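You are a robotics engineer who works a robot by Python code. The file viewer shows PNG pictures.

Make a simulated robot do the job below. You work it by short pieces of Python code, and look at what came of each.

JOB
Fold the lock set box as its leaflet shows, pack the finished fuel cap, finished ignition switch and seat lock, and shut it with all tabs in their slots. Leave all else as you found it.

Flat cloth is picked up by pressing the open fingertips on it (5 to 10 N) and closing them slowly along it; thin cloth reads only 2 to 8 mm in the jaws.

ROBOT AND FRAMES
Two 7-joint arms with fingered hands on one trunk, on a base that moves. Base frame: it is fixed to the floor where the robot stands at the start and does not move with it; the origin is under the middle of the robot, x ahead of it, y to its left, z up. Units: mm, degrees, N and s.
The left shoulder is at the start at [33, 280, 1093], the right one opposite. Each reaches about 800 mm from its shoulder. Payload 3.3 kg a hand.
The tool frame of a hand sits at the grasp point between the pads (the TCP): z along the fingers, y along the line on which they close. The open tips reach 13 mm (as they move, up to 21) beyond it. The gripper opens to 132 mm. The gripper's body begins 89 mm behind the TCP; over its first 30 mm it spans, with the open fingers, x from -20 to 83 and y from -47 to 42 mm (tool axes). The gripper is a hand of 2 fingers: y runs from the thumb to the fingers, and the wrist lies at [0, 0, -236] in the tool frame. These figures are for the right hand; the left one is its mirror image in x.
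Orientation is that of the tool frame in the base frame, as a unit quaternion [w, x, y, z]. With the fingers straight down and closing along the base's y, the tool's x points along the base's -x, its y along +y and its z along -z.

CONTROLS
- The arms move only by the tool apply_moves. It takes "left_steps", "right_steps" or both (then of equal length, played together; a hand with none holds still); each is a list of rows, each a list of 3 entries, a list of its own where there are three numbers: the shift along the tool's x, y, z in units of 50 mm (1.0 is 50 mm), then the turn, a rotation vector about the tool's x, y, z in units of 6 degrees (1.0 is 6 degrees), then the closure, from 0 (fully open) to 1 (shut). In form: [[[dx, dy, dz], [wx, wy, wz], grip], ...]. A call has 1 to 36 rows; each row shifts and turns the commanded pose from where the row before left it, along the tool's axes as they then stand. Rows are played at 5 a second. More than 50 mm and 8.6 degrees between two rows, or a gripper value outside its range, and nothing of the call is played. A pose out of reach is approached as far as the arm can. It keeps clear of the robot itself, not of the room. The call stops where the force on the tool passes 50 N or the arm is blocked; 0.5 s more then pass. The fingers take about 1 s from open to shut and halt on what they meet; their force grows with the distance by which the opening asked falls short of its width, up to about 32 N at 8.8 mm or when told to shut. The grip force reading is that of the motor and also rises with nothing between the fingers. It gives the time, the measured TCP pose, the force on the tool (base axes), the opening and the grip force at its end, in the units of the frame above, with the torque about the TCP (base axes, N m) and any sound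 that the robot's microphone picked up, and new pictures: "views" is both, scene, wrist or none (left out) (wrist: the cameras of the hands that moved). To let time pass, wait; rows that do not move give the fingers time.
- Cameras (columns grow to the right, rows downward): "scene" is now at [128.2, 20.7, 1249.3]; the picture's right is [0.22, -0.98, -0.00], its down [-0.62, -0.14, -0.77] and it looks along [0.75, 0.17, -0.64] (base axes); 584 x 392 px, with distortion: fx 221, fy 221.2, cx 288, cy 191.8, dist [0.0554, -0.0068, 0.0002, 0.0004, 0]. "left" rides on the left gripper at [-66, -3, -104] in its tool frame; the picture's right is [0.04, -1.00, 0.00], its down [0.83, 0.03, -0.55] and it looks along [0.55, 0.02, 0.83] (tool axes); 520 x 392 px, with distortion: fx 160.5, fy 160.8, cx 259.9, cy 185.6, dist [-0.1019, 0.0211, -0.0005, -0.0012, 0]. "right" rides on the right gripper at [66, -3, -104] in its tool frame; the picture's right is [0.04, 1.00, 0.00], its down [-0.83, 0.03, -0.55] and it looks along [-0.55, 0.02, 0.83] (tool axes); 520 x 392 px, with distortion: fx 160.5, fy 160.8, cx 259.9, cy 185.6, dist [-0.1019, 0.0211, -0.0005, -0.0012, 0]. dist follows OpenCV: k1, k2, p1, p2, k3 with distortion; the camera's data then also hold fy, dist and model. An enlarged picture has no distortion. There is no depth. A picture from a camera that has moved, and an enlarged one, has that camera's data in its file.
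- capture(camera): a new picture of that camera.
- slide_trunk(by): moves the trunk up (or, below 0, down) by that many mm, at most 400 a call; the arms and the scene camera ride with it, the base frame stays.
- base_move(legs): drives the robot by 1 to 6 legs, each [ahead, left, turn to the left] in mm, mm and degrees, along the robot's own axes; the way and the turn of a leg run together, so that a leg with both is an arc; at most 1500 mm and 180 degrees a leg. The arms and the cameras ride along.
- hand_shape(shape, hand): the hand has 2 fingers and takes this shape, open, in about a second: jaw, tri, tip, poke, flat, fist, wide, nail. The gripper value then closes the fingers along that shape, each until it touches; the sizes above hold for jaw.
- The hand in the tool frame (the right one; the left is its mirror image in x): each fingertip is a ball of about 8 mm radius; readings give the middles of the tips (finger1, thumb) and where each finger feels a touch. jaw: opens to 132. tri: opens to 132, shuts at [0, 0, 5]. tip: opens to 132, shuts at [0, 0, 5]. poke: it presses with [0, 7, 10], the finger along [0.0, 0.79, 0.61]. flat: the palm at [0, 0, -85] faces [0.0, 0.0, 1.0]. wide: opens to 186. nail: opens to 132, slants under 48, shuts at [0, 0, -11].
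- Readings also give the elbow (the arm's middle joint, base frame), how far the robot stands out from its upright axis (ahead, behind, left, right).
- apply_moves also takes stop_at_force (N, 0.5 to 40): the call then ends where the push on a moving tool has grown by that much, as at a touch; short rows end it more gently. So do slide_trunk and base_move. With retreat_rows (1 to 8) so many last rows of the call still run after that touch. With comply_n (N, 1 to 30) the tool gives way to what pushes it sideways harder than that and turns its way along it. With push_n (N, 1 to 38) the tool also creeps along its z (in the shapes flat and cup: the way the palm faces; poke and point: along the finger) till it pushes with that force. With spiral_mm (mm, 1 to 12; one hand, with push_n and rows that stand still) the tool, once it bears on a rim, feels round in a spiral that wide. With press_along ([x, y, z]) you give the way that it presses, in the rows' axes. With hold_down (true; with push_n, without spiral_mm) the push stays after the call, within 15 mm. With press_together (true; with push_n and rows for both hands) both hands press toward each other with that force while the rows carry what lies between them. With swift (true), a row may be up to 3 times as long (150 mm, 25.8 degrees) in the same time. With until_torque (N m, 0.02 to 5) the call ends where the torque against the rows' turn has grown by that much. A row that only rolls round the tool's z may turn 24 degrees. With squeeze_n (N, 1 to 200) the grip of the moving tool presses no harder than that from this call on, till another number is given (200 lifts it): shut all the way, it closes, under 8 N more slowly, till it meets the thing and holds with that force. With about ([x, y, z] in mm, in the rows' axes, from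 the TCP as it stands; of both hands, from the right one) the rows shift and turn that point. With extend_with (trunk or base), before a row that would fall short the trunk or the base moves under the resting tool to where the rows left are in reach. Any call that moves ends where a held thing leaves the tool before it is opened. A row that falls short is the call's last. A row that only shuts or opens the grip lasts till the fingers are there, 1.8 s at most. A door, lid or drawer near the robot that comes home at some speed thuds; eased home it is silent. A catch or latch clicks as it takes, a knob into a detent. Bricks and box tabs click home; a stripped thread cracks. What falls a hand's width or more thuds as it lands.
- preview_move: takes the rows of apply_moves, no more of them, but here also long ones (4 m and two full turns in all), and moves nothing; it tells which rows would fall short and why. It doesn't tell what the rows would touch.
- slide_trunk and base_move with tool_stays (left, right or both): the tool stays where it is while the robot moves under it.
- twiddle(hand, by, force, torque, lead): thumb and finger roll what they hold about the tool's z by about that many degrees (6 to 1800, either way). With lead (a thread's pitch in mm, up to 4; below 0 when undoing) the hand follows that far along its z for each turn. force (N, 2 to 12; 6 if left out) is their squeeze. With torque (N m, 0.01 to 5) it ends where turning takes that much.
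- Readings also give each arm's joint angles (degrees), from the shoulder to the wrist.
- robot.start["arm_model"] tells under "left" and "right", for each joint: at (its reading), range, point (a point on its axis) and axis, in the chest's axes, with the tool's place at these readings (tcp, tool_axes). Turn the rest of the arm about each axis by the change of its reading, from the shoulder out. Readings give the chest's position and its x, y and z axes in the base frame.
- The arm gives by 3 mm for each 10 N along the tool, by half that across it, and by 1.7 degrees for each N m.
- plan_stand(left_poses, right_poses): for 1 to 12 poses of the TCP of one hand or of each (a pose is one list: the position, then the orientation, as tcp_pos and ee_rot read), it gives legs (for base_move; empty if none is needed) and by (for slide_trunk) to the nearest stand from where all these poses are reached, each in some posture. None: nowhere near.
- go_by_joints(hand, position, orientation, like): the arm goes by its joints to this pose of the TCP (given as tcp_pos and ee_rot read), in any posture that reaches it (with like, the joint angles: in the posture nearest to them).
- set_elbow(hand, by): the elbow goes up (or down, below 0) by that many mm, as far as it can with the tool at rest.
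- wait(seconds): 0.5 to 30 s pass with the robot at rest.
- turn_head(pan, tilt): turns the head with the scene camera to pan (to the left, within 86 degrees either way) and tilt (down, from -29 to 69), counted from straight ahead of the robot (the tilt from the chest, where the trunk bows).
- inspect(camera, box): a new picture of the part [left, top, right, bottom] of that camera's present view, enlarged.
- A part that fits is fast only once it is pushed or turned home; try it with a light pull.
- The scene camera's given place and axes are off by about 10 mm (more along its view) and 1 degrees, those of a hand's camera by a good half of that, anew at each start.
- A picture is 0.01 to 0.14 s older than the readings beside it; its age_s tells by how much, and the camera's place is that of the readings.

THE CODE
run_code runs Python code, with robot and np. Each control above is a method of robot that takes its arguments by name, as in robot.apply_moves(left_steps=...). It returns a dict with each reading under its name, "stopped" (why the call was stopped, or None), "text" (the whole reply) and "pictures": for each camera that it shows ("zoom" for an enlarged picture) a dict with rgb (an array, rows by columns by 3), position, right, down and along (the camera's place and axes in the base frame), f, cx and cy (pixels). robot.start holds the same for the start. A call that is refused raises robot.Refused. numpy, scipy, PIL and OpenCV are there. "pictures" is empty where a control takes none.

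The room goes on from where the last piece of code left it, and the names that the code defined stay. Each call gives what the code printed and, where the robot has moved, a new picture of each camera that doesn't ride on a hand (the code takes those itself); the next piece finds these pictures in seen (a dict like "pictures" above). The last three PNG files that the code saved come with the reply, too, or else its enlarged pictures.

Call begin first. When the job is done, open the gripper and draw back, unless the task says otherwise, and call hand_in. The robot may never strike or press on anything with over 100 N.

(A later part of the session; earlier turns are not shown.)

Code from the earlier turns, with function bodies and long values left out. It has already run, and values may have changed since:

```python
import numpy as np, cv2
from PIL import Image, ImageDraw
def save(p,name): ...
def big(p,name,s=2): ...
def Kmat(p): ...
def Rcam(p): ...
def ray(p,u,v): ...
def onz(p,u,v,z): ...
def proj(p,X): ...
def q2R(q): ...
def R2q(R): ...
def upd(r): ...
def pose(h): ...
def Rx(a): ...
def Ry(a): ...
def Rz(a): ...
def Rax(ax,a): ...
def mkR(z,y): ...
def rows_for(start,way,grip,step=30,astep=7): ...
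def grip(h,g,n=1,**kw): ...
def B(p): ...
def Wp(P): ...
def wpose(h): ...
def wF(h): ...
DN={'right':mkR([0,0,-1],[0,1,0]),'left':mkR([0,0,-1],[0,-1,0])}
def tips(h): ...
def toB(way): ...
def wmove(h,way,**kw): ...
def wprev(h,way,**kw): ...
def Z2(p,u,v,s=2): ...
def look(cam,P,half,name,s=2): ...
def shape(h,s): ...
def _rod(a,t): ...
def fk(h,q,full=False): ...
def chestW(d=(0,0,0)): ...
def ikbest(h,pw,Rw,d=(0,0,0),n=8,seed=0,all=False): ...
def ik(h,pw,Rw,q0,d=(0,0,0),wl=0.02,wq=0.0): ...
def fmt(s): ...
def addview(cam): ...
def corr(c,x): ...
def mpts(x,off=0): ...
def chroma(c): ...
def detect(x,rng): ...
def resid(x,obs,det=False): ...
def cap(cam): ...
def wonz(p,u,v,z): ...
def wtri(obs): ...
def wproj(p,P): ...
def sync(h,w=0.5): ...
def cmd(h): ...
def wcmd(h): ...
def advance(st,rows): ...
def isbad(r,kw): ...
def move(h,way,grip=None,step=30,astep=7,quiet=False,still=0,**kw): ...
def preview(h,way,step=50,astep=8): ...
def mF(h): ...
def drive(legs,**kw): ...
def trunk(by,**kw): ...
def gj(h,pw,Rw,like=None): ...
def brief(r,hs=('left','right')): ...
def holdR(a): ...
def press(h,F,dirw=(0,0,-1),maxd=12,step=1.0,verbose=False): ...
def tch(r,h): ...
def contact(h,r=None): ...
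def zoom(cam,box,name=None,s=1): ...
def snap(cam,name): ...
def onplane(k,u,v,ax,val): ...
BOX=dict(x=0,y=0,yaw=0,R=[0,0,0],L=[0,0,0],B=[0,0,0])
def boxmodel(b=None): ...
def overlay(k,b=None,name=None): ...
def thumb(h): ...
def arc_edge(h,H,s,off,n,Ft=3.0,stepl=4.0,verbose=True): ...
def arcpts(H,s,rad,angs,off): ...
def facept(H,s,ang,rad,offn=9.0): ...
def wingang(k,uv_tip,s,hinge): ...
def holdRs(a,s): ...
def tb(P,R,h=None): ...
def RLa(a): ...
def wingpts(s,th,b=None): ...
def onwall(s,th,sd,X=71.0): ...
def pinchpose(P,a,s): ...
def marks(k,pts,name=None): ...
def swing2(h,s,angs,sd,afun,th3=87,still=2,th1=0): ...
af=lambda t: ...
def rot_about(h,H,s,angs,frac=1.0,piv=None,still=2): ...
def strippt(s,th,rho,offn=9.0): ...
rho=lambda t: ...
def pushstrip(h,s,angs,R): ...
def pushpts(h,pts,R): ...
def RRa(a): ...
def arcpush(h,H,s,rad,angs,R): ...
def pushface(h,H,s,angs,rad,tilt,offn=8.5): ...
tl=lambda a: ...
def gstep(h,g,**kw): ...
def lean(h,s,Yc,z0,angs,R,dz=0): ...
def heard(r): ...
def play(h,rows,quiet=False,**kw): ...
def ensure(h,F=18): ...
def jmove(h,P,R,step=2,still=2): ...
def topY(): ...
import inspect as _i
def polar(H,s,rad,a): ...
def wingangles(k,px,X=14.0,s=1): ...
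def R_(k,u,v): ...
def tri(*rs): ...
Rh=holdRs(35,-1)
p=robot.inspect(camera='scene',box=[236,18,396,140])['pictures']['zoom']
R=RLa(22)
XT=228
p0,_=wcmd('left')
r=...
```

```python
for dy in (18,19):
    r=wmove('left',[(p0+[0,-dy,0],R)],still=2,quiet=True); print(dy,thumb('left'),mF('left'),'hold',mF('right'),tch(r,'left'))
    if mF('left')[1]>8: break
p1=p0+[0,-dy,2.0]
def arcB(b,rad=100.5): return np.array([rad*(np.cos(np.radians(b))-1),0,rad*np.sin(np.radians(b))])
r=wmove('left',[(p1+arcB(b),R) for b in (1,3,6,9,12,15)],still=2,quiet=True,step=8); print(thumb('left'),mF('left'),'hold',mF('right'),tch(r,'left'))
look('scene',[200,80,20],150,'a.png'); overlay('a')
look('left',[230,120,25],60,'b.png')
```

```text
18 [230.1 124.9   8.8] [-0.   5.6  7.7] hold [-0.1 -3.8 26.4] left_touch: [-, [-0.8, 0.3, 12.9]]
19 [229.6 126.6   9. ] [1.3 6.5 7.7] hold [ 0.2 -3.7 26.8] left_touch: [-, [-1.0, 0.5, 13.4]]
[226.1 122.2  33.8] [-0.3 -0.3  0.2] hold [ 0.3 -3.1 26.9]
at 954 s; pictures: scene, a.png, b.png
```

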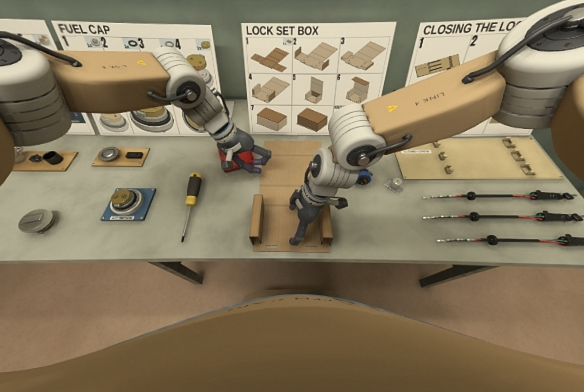

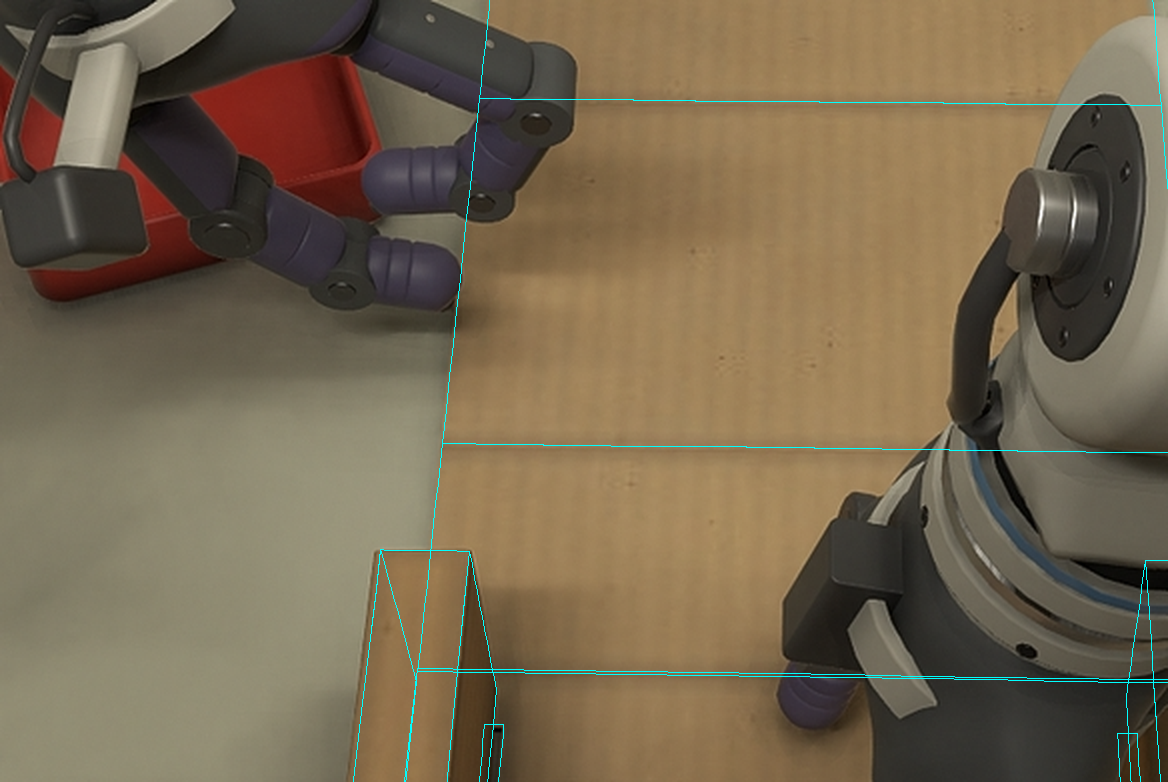

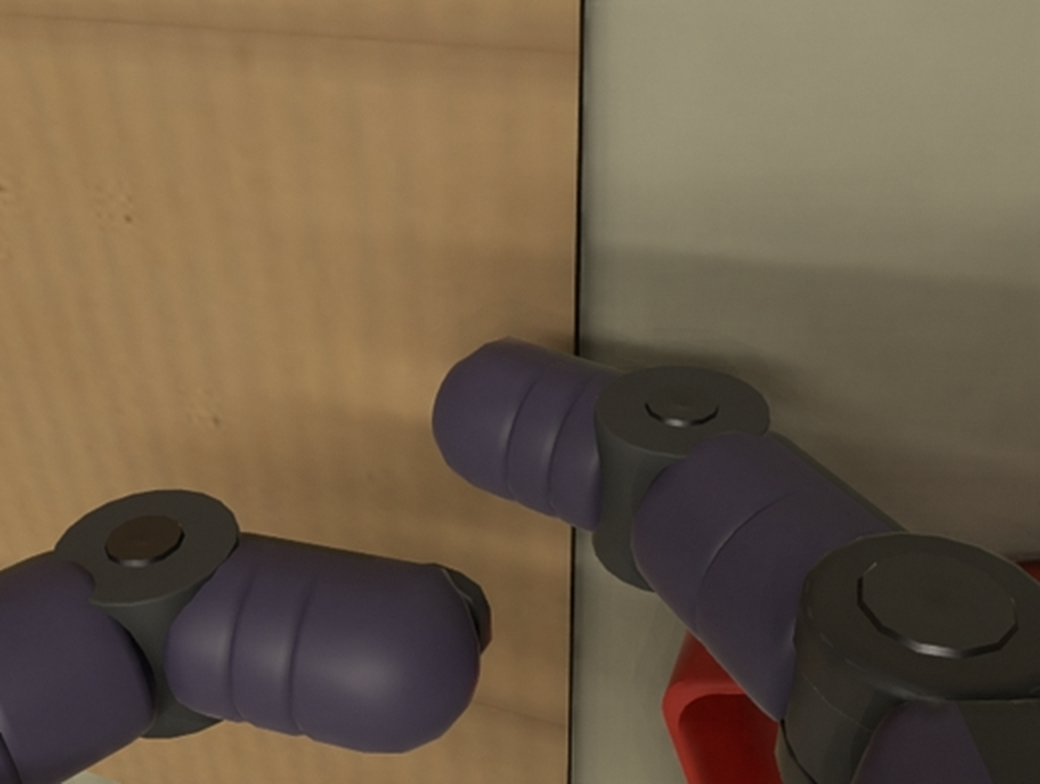

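```python
press('right',31,step=1.0)
XT=236
pa=np.array([XT,p0[1]-8,p0[2]+0.8])
r=wmove('left',[(pa+[0,4,20],R),(pa+[0,0,4],R),(pa,R)],still=2,quiet=True,step=8); print(thumb('left'),mF('left'))
for dy in (7,10,12,14,15.5,17,18.5,20):
    r=wmove('left',[(pa+[0,-dy,0],R)],still=2,quiet=True); print(dy,thumb('left'),mF('left'),'hold',mF('right'),tch(r,'left'))
    if mF('left')[1]>11 or r['stopped']: break
look('scene',[200,80,20],150,'a.png'); overlay('a')
look('left',[236,120,0],50,'b.png')
```

```text
R t 956.4 W [69.4 22.5 17.2] z [-0.01, 0.3, -0.95] y [-1.0, -0.0, 0.01] F [-0.5 -3.9 32.6] w 79.7 gf 0.0 J [91, 2, -119, 97, -44, -4, 4] tips [21.4 23.9 12.5] [117.4  24.   11.8]
   > right_touch: [[4.8, 50.2, 14.1], [5.9, -53.0, 12.6]]
[236.8 133.    7.5] [-0.3  0.9  1.4]
7 [238.2 127.5   7.9] [-0.5  1.6  4. ] hold [-1.6 -4.  31.9] left_touch: [-, [0.3, -1.0, 12.3]]
10 [237.1 126.9   8.5] [-1.6  3.9  5.3] hold [-1.2 -4.3 32.3] left_touch: [-, [-0.4, -0.9, 11.8]]
12 [237.5 126.2  10.1] [-1.2  7.   6.7] hold [-1.  -4.9 32.4] left_touch: [-, [-1.1, 2.4, 12.8]]
14 [238.1 123.7   9. ] [-0.8  9.9  6.3] hold [-0.8 -5.6 33.5] left_touch: [-, [-0.8, 1.9, 13.0]]
15.5 [238.4 122.9   7.4] [1.3 9.3 4.8] hold [-2.  -4.8 30.1] left_touch: [-, [-1.4, 2.9, 12.9]]
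17 [238.7 122.5   7.2] [ 1.4 12.4  6.3] hold [-2.3 -5.  30.2] left_touch: [-, [-2.2, 3.7, 13.0]]
at 964 s; pictures: scene, a.png, b.png
```

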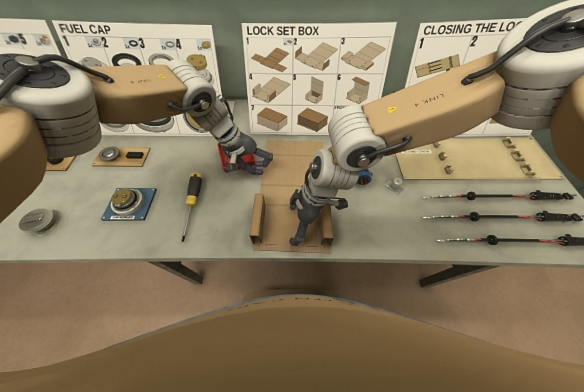

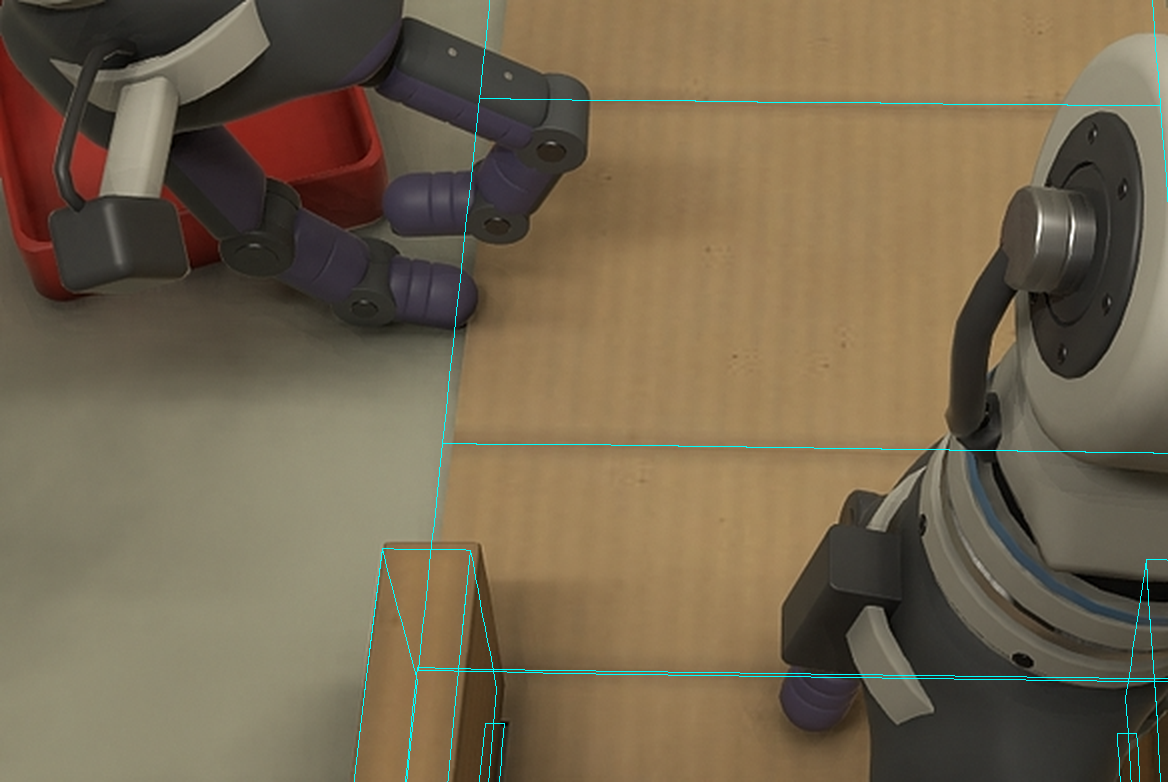

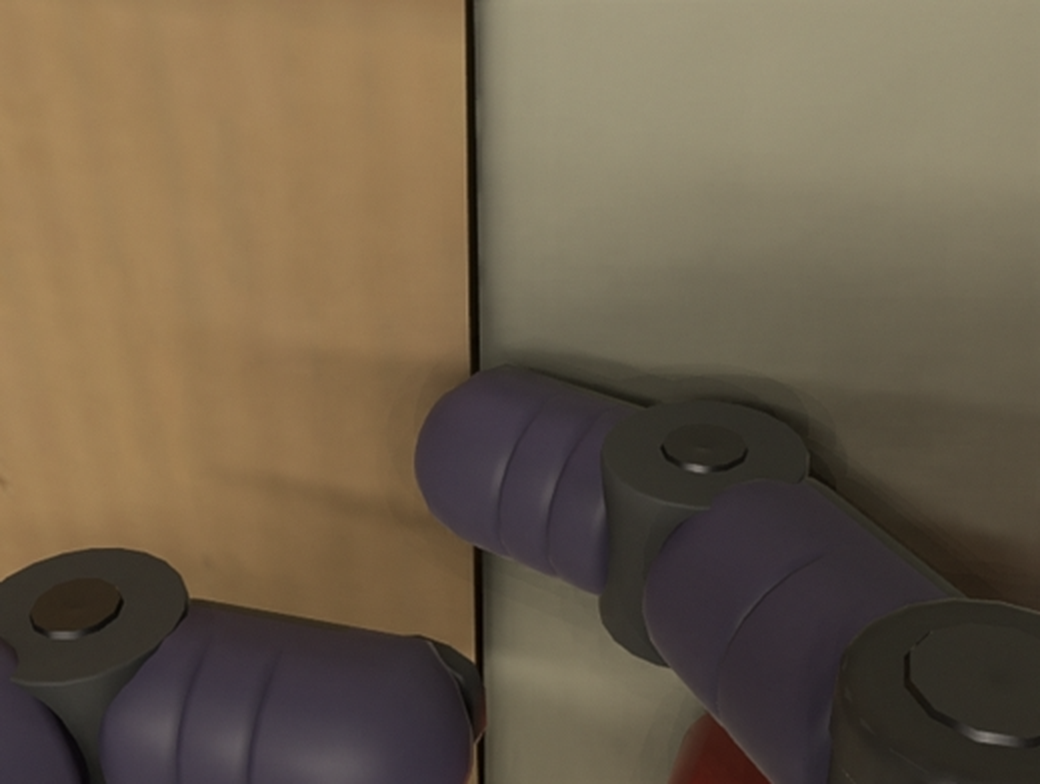

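```python
p1=pa+[0,-dy,1.5]
r=wmove('left',[(p1+arcB(b,107)+[0,-0.04*b,0],R) for b in (0.5,1.5,3,6,9,12,15)],still=2,quiet=True,step=8); print(thumb('left'),mF('left'),'hold',mF('right'),tch(r,'left'))
look('scene',[200,80,20],150,'a.png'); overlay('a')
look('left',[230,120,25],60,'b.png')
```

```text
>> ['heard: click, click']
[233.1 114.2  35.6] [-0.1 -0.1  0.3] hold [-1.3 -2.8 28.6]
at 966 s; pictures: scene, a.png, b.png
```

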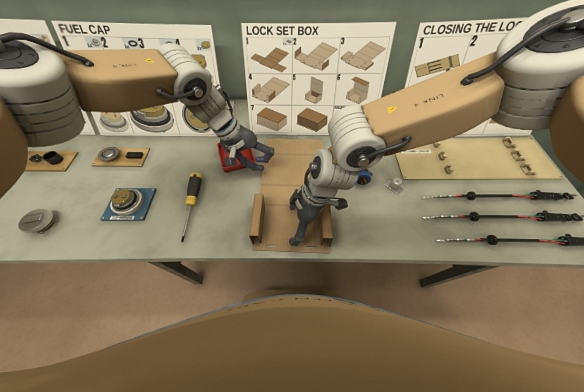

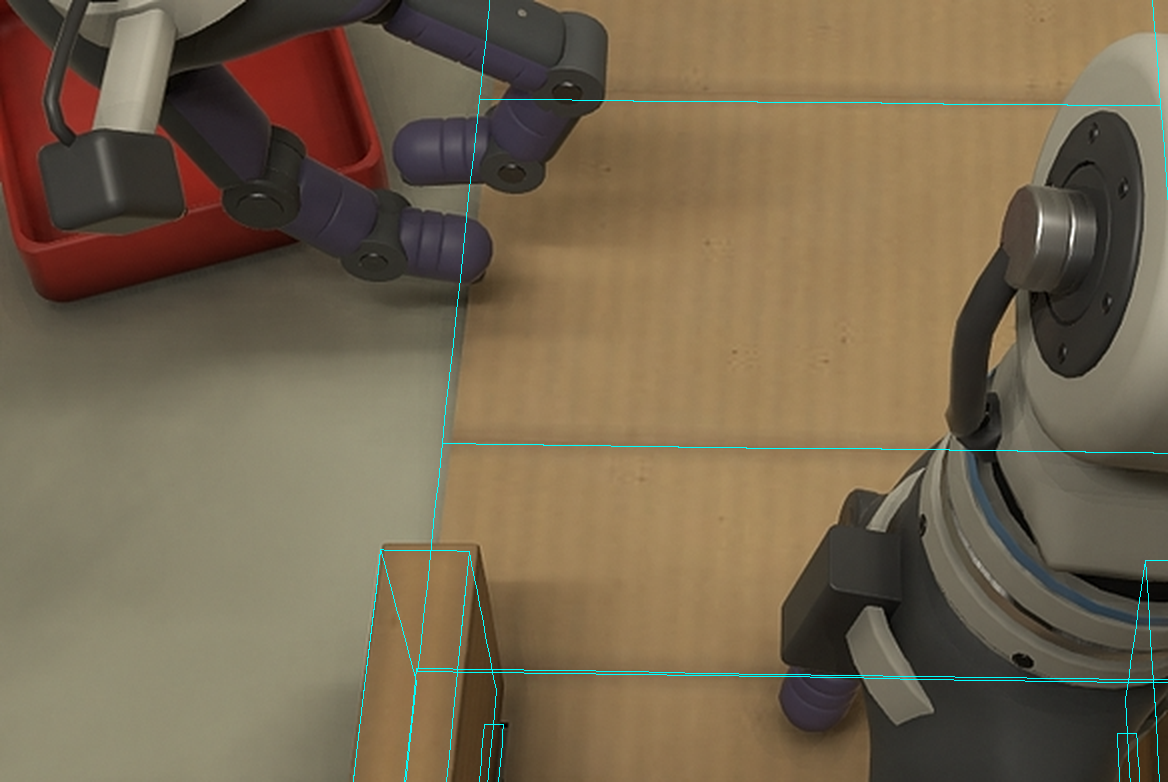

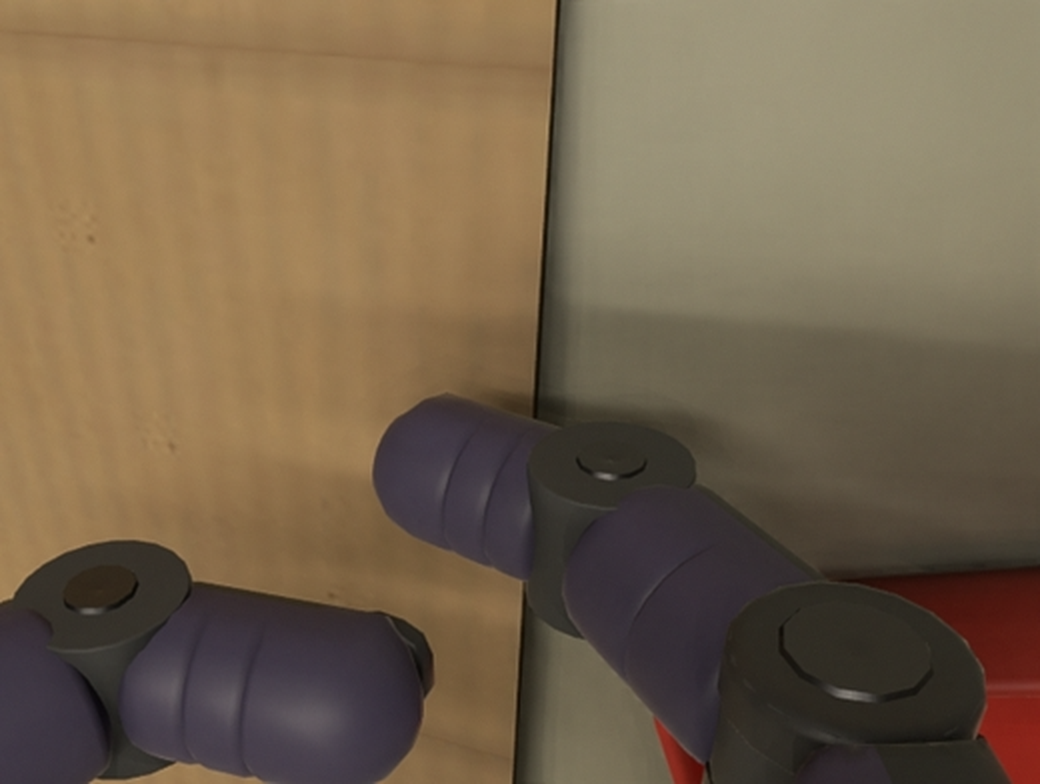

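```python
r=wmove('left',[tb([215,170,70],R)],still=2,quiet=True)
BOX.update(x=-1.5,y=23.3,yaw=-1.6)
look('scene',[45,25,30],125,'a.png'); overlay('a')
look('right',[71,100,30],70,'c.png')
look('left',[100,-50,10],70,'b.png')
```

```text
at 968 s; pictures: scene, a.png, c.png, b.png
```

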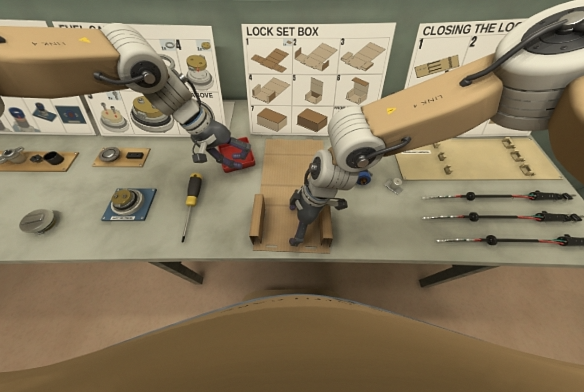

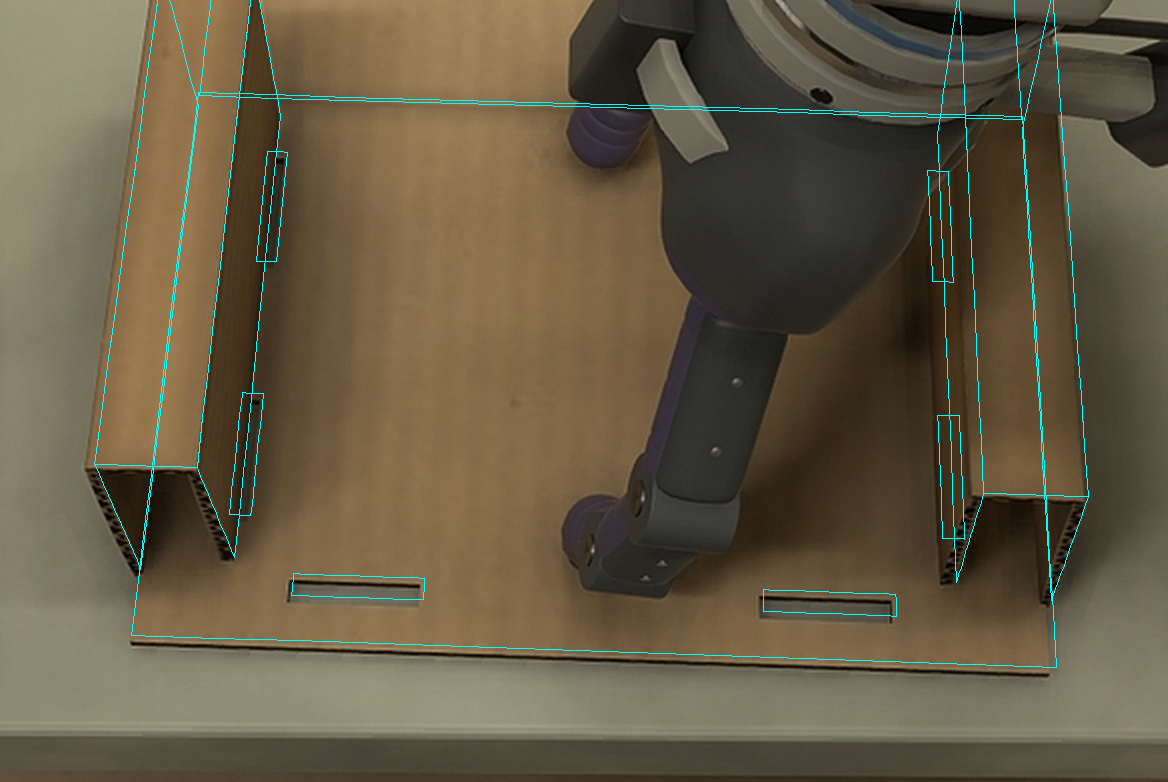

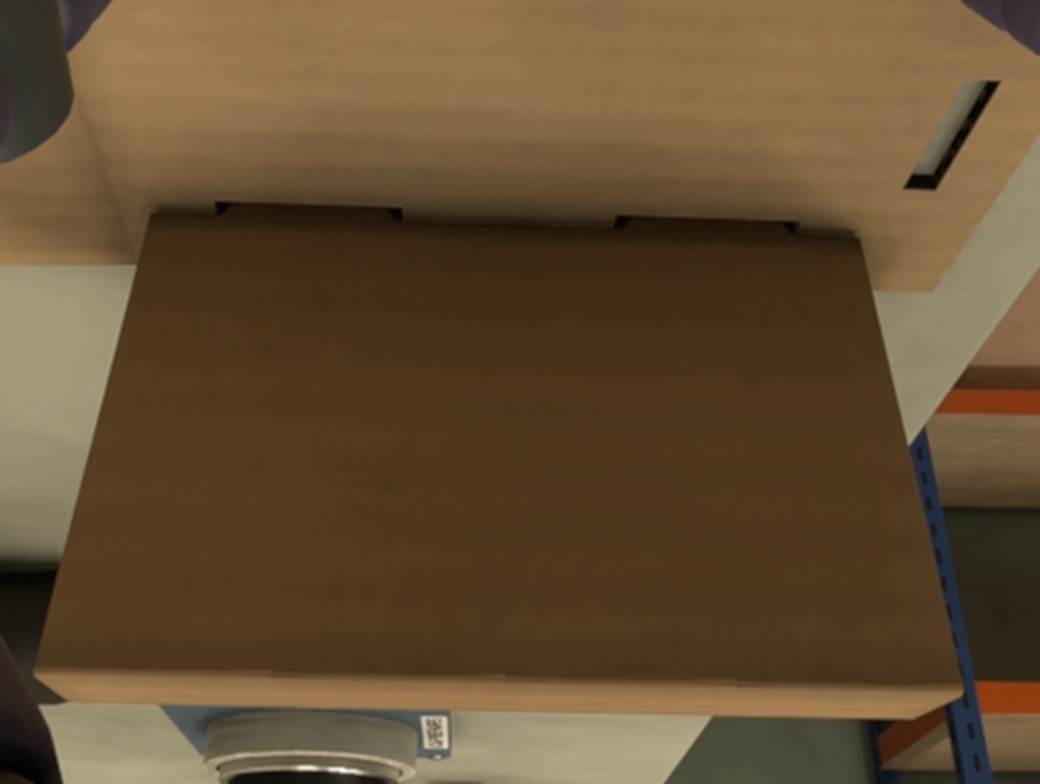

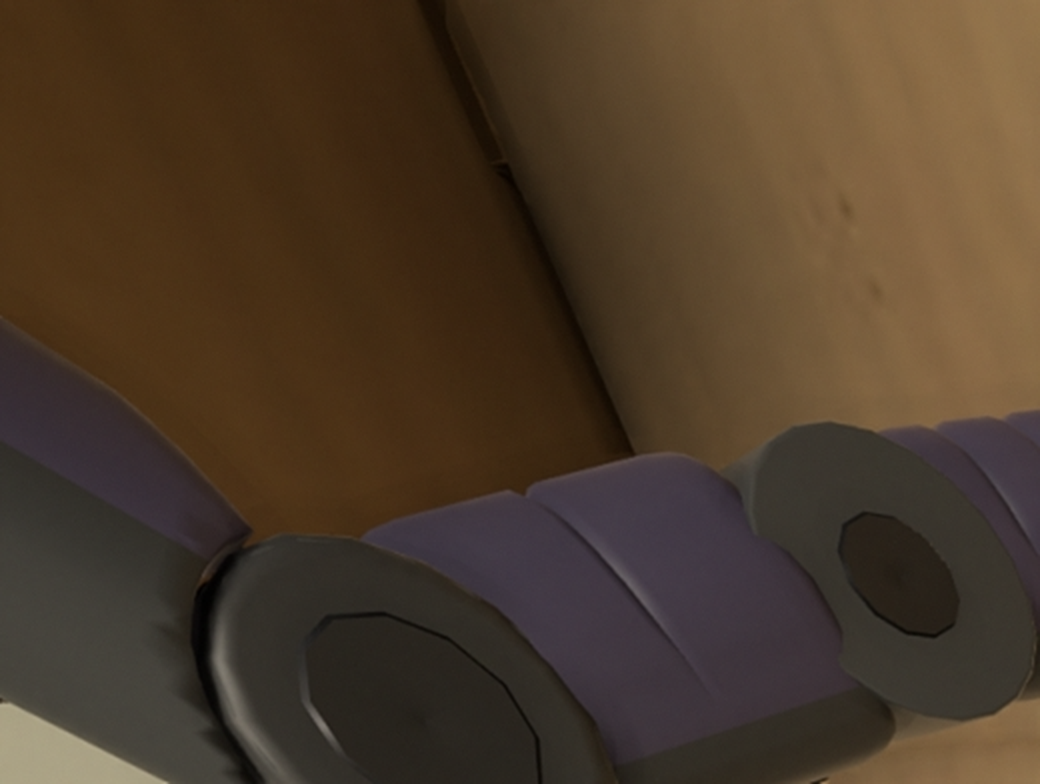

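```python
BOX.update(x=-2.7,y=24.3,yaw=-1.7)
pr,Rr=wcmd('right'); print(pr)
pm=wpose('right')[0]
r=wmove('right',[([pm[0],pm[1],pr[2]+5],Rr)],still=2,quiet=True,step=2); print(mF('right'))
r=wmove('right',[([pm[0],pm[1],22],Rr),([pm[0],pm[1],40],Rr)],still=1,quiet=True,step=3); print(mF('right'),heard(r))
r=wmove('right',[([pm[0],pm[1],100],Rr),([60,-90,150],Rr)],still=1,quiet=True)
r=wmove('left',[([215,160,110],RLa(22))],still=1,quiet=True)
shape('left','jaw'); r=grip('left',0.62,n=2,quiet=True)
x=wprev('left',[([225,100,110],holdRs(25,-1)),([228,25,40],Rh),([228,25,14],Rh),([180,25,14],Rh)])
look('scene',[150,25,0],230,'a.png'); overlay('a')
```

```text
[69.  21.   5.4]
[-1.1 -3.6 16.9]
R t 969.9 W [67.5 22.5 19.1] z [-0.01, 0.29, -0.96] y [-1.0, -0.0, 0.01] F [ 0.2  0.8 -0.5] w 78.6 gf 0.0 J [91, 2, -119, 98, -44, -5, 5] tips [19.3 24.7 14.6] [116.1  24.   14.7]
   > stopped in row 5 (right hand): the held thing left the tool; the commanded pose is now the measured one
[-1.1 -3.6 16.9] []
every row is in reach
left fingertips at the last pose, as now bent (base frame): [[733.0, 102.0, 810.0], [800.0, 107.0, 810.0]]
at 977 s; pictures: scene, a.png
```

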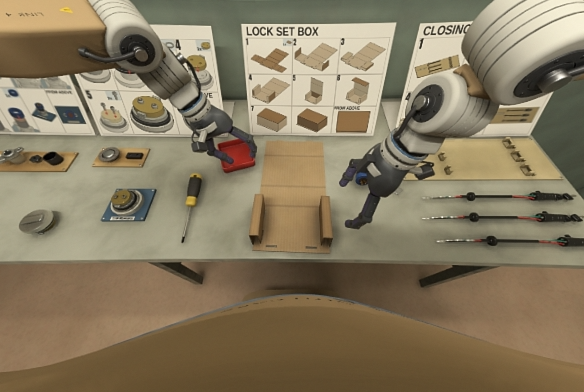

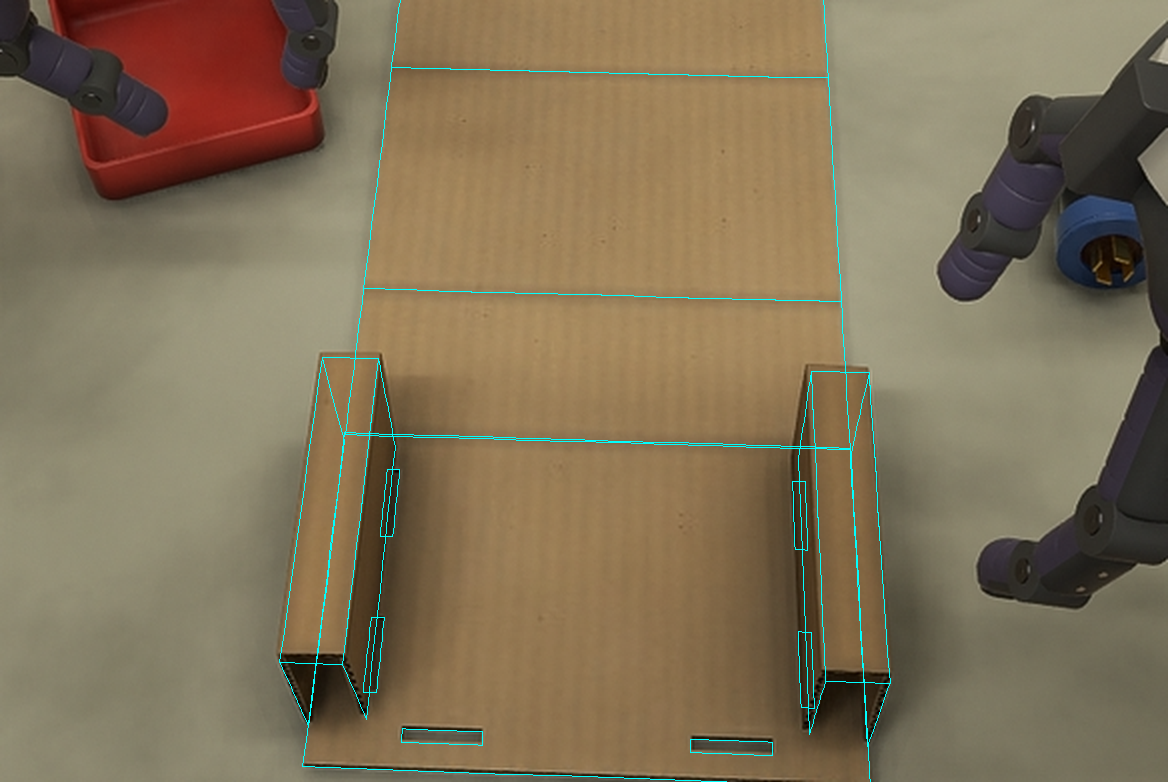

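```python
look('scene',[0,25,0],160,'a.png'); overlay('a')
r=grip('right',0.0,n=2,quiet=True)
x=wprev('right',[([120,-30,150],DN['right']),([152,21,110],DN['right']),([152,21,32],DN['right']),([90,21,32],DN['right'])])
```

```text
right hand would fall short: row 15, 16 (row 15: the arm would meet the robot's body; short by 9.0 mm and 0.0 degrees; another posture of the arm reaches the last pose; with extend_with the robot looks for a place from which the rows are in reach)
right fingertips at the last pose, as now bent (base frame): [[673.0, 171.0, 827.0], [683.0, 24.0, 826.0]]
at 978 s; pictures: scene, a.png
```

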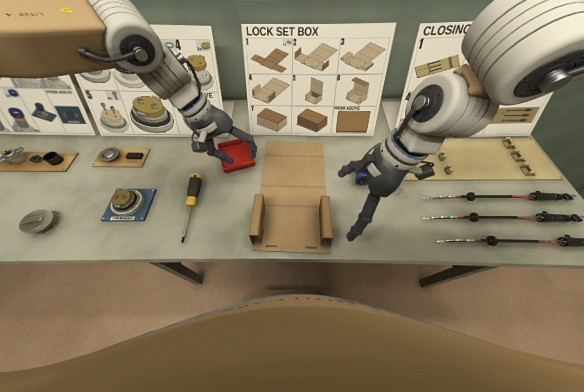

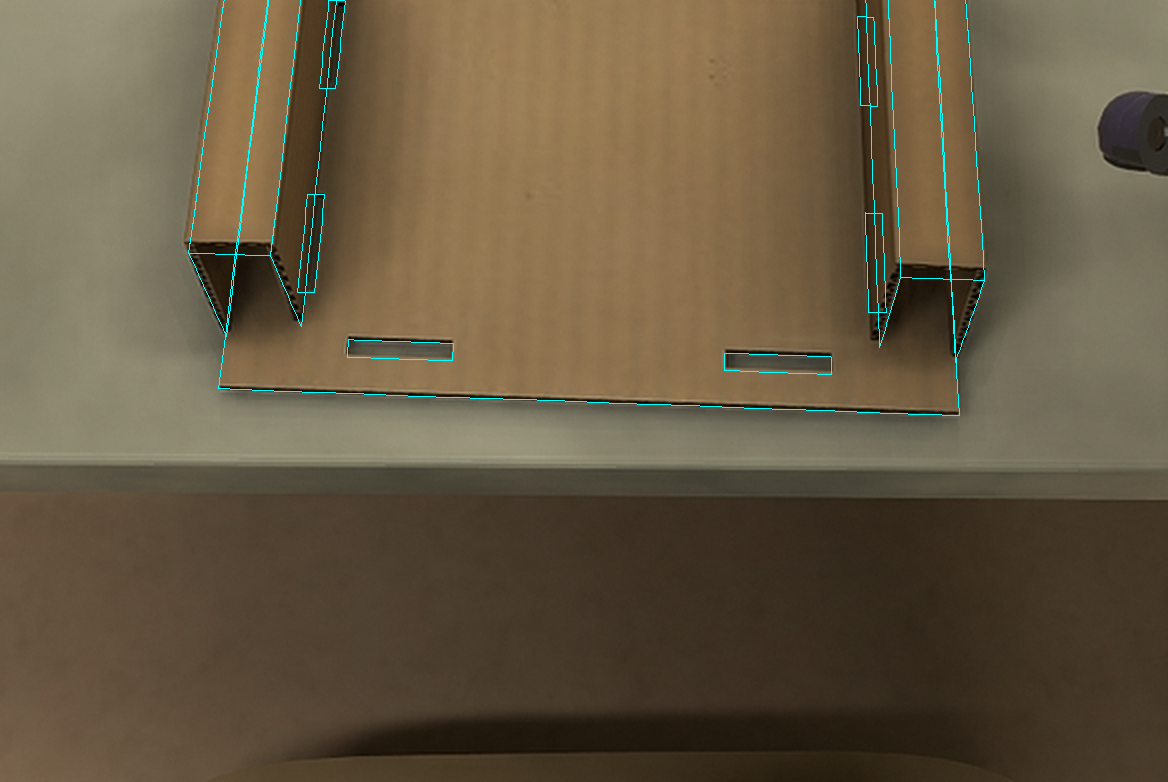

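```python
print(onplane('a',100,460,2,0),onplane('a',1100,467,2,0))
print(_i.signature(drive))
r=wmove('left',[([190,220,140],RLa(25))],still=1,quiet=True)
drive([[-45,0,0]])
print(chestW(), wpose('left')[0], wpose('right')[0])
x=wprev('right',[([120,-30,150],DN['right']),([152,21,110],DN['right']),([152,21,32],DN['right']),([90,21,32],DN['right'])])
look('scene',[100,25,0],200,'a.png'); overlay('a')
```

```text
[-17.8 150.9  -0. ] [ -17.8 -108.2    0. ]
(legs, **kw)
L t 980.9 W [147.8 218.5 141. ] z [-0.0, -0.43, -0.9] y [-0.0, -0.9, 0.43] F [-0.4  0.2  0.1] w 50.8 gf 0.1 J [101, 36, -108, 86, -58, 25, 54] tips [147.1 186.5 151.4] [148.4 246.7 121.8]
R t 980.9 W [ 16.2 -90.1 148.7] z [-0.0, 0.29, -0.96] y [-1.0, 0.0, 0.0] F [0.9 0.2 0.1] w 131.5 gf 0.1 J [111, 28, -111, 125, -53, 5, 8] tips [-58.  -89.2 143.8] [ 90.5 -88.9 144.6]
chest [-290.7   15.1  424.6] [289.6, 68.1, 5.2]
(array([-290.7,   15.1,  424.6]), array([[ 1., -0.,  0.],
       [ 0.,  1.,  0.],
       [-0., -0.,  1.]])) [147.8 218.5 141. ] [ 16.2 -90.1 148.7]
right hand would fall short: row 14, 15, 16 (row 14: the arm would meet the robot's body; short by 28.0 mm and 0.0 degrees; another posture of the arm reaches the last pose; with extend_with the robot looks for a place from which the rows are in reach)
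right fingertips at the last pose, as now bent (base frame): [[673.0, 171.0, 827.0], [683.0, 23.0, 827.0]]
at 981 s; pictures: scene, a.png
```

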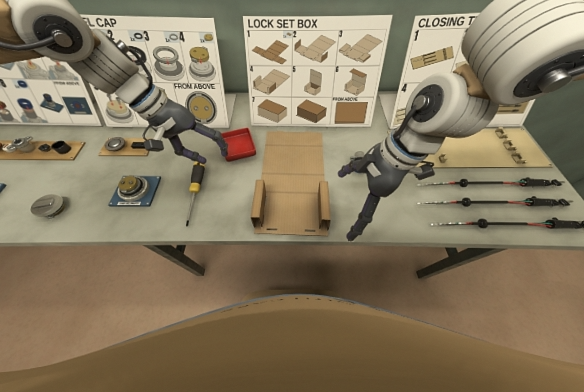

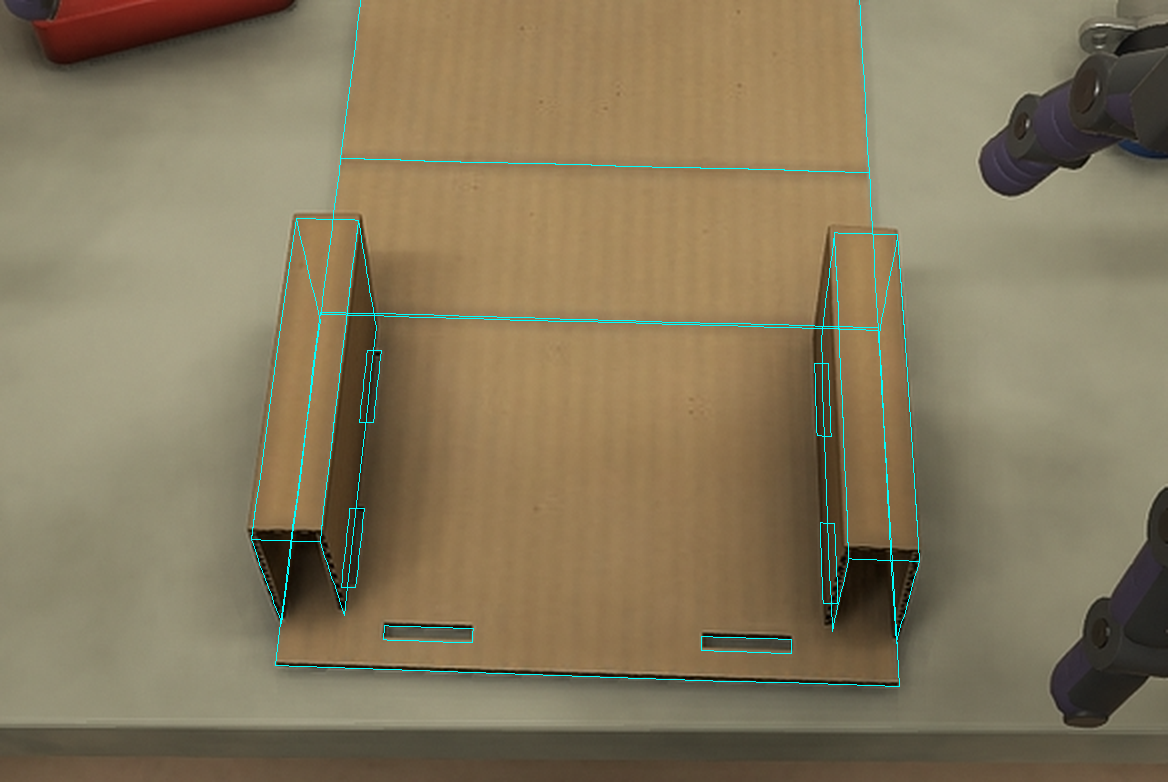

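```python
for nm,Rr,z in (('DN48',DN['right'],48),('t10',RRa(10),42),('fw12',Ry(-12)@DN['right'],36),('fw20',Ry(-20)@DN['right'],36)):
    print(nm); x=wprev('right',[([100,-30,150],Rr),([150,21,110],Rr),([150,21,z],Rr),([90,21,z],Rr)])
```

```text
DN48
right hand would fall short: row 14, 16 (row 14: the arm would meet the robot's body; short by 26.0 mm and 0.0 degrees; another posture of the arm reaches the last pose; with extend_with the robot looks for a place from which the rows are in reach)
right fingertips at the last pose, as now bent (base frame): [[673.0, 171.0, 843.0], [683.0, 23.0, 842.0]]
t10
every row is in reach
right fingertips at the last pose, as now bent (base frame): [[673.0, 171.0, 850.0], [683.0, 25.0, 824.0]]
fw12
every row is in reach
right fingertips at the last pose, as now bent (base frame): [[674.0, 171.0, 831.0], [684.0, 23.0, 831.0]]
fw20
every row is in reach
right fingertips at the last pose, as now bent (base frame): [[675.0, 171.0, 831.0], [685.0, 23.0, 831.0]]
at 981 s; pictures: scene
```

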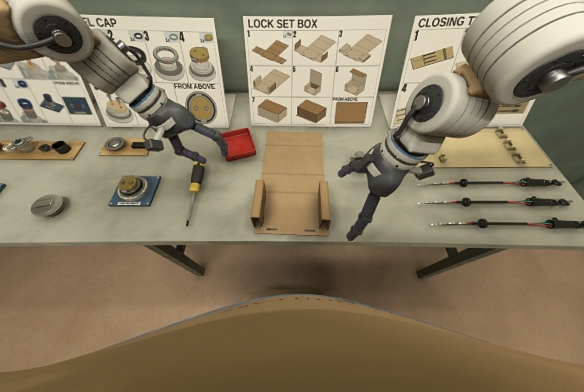

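```python
Rr=Ry(-12)@DN['right']
r=wmove('right',[([100,-30,150],Rr),([158,22.5,110],Rr),([158,22.5,38],Rr)],still=2,quiet=True); print(tips('right'),mF('right'),r['stopped'])
r=wmove('right',[([135,22.5,38],Rr)],still=2,quiet=True,step=4); print(tips('right'),mF('right'),r['stopped'],heard(r))
look('scene',[100,25,0],200,'a.png'); overlay('a')
look('right',[120,22,30],130,'b.png')
```

```text
R t 986.5 W [158.8  20.4  61.8] z [0.21, 0.0, -0.98] y [-0.0, 1.0, 0.0] F [ 0.7  0.1 -0.1] w 131.5 gf 0.1 J [93, -16, -113, 56, -68, 2, 77] tips [159.1  94.6  56.9] [159.7 -53.9  57.6]
   > right hand out of reach, approached as far as the arm can: row 19 (row 19: the arm would meet the robot's body; short by 24.0 mm and 0.0 degrees)
[array([159.1,  94.6,  56.9]), array([159.7, -53.9,  57.6])] [-0.4 -0.4 -0.3] None
[array([135.1,  99. ,  33.7]), array([135.8, -49.5,  34.4])] [0.1 0.  0. ] None []
at 989 s; pictures: scene, a.png, b.png
```

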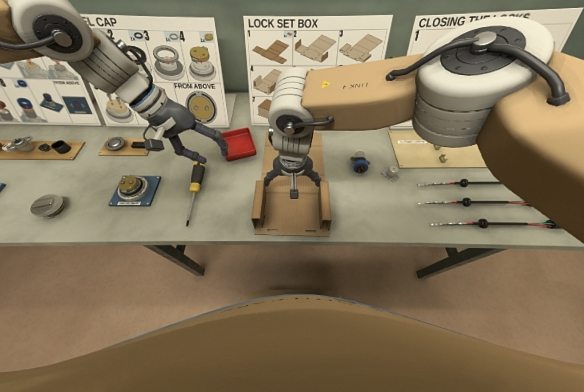

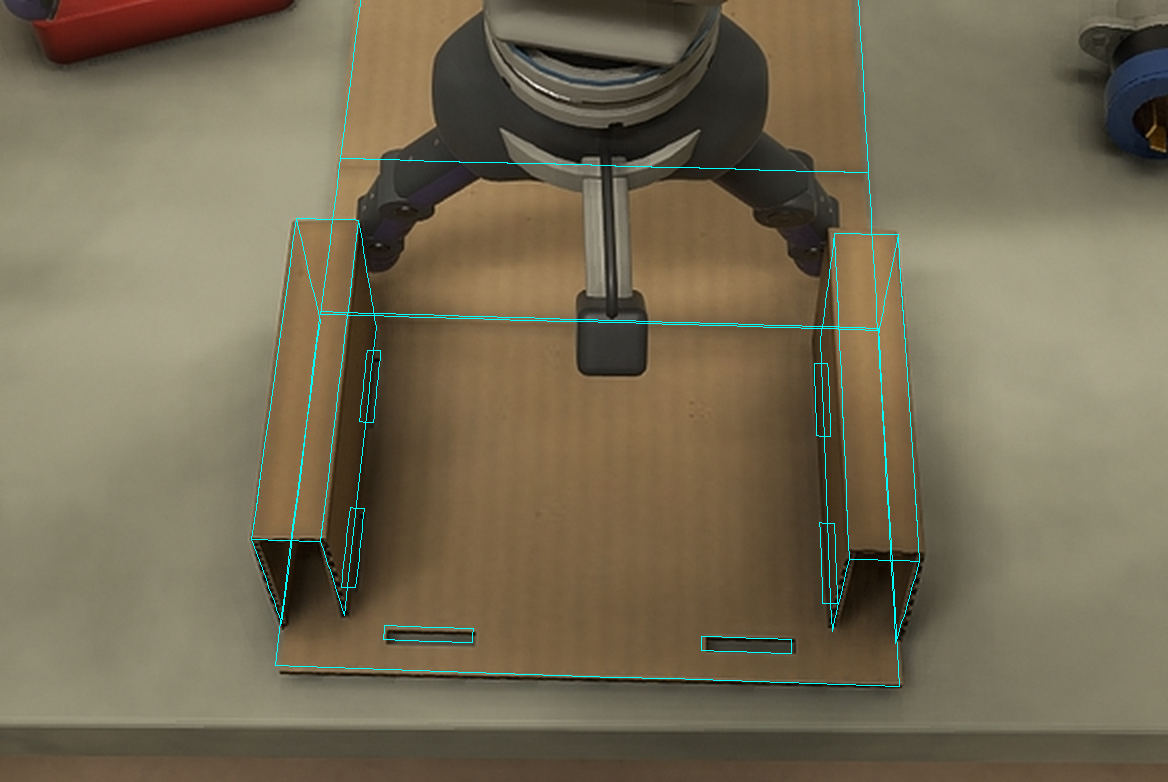

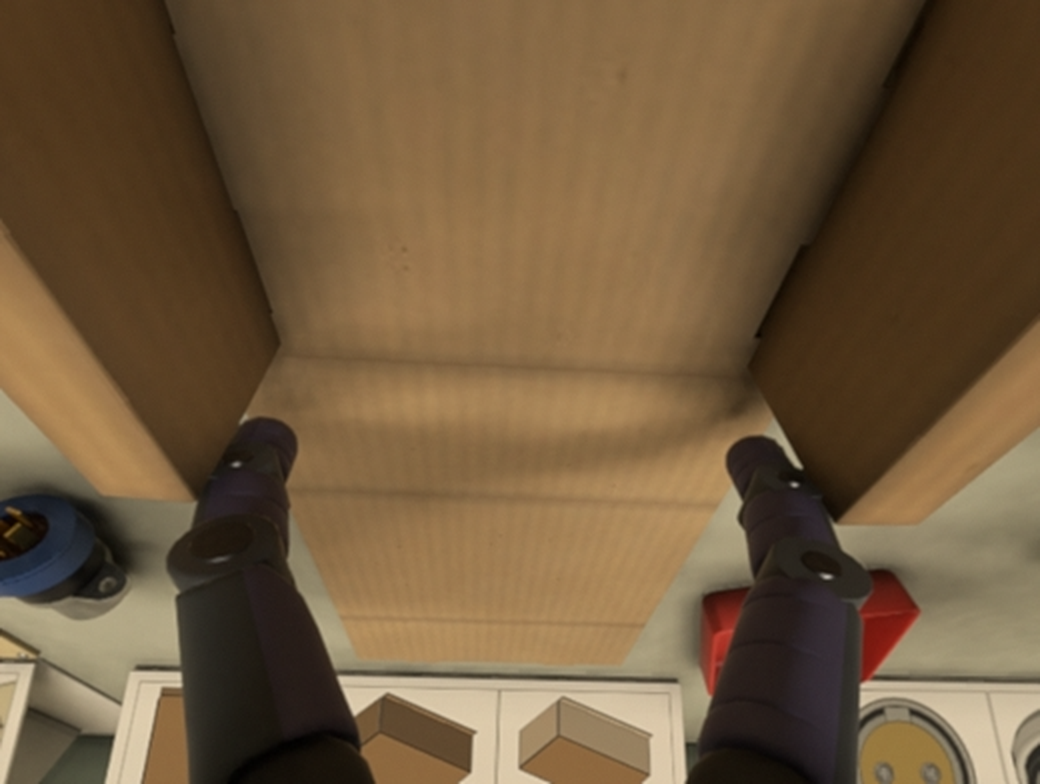

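```python
r=wmove('right',[([128,20.5,38],Rr),([108,20.5,38],Rr)],still=2,quiet=True,step=4); print(tips('right'),mF('right'),r['stopped'],heard(r))
look('scene',[60,25,0],170,'b.png')
r=wmove('right',[([85,20.5,38],Rr)],still=2,quiet=True,step=4); print(tips('right'),mF('right'),r['stopped'],heard(r))
BOX.update(x=-53,y=22,yaw=0)
look('scene',[30,25,0],170,'a.png'); overlay('a')
```

```text
[array([107.6,  96.6,  31.9]), array([108.2, -51.9,  32.6])] [0.1 0.2 0.2] None []
[array([85.8, 95.9, 34.4]), array([ 86.4, -52.6,  35.1])] [-0.  -0.4 -0.1] None []
at 993 s; pictures: scene, b.png, a.png
```

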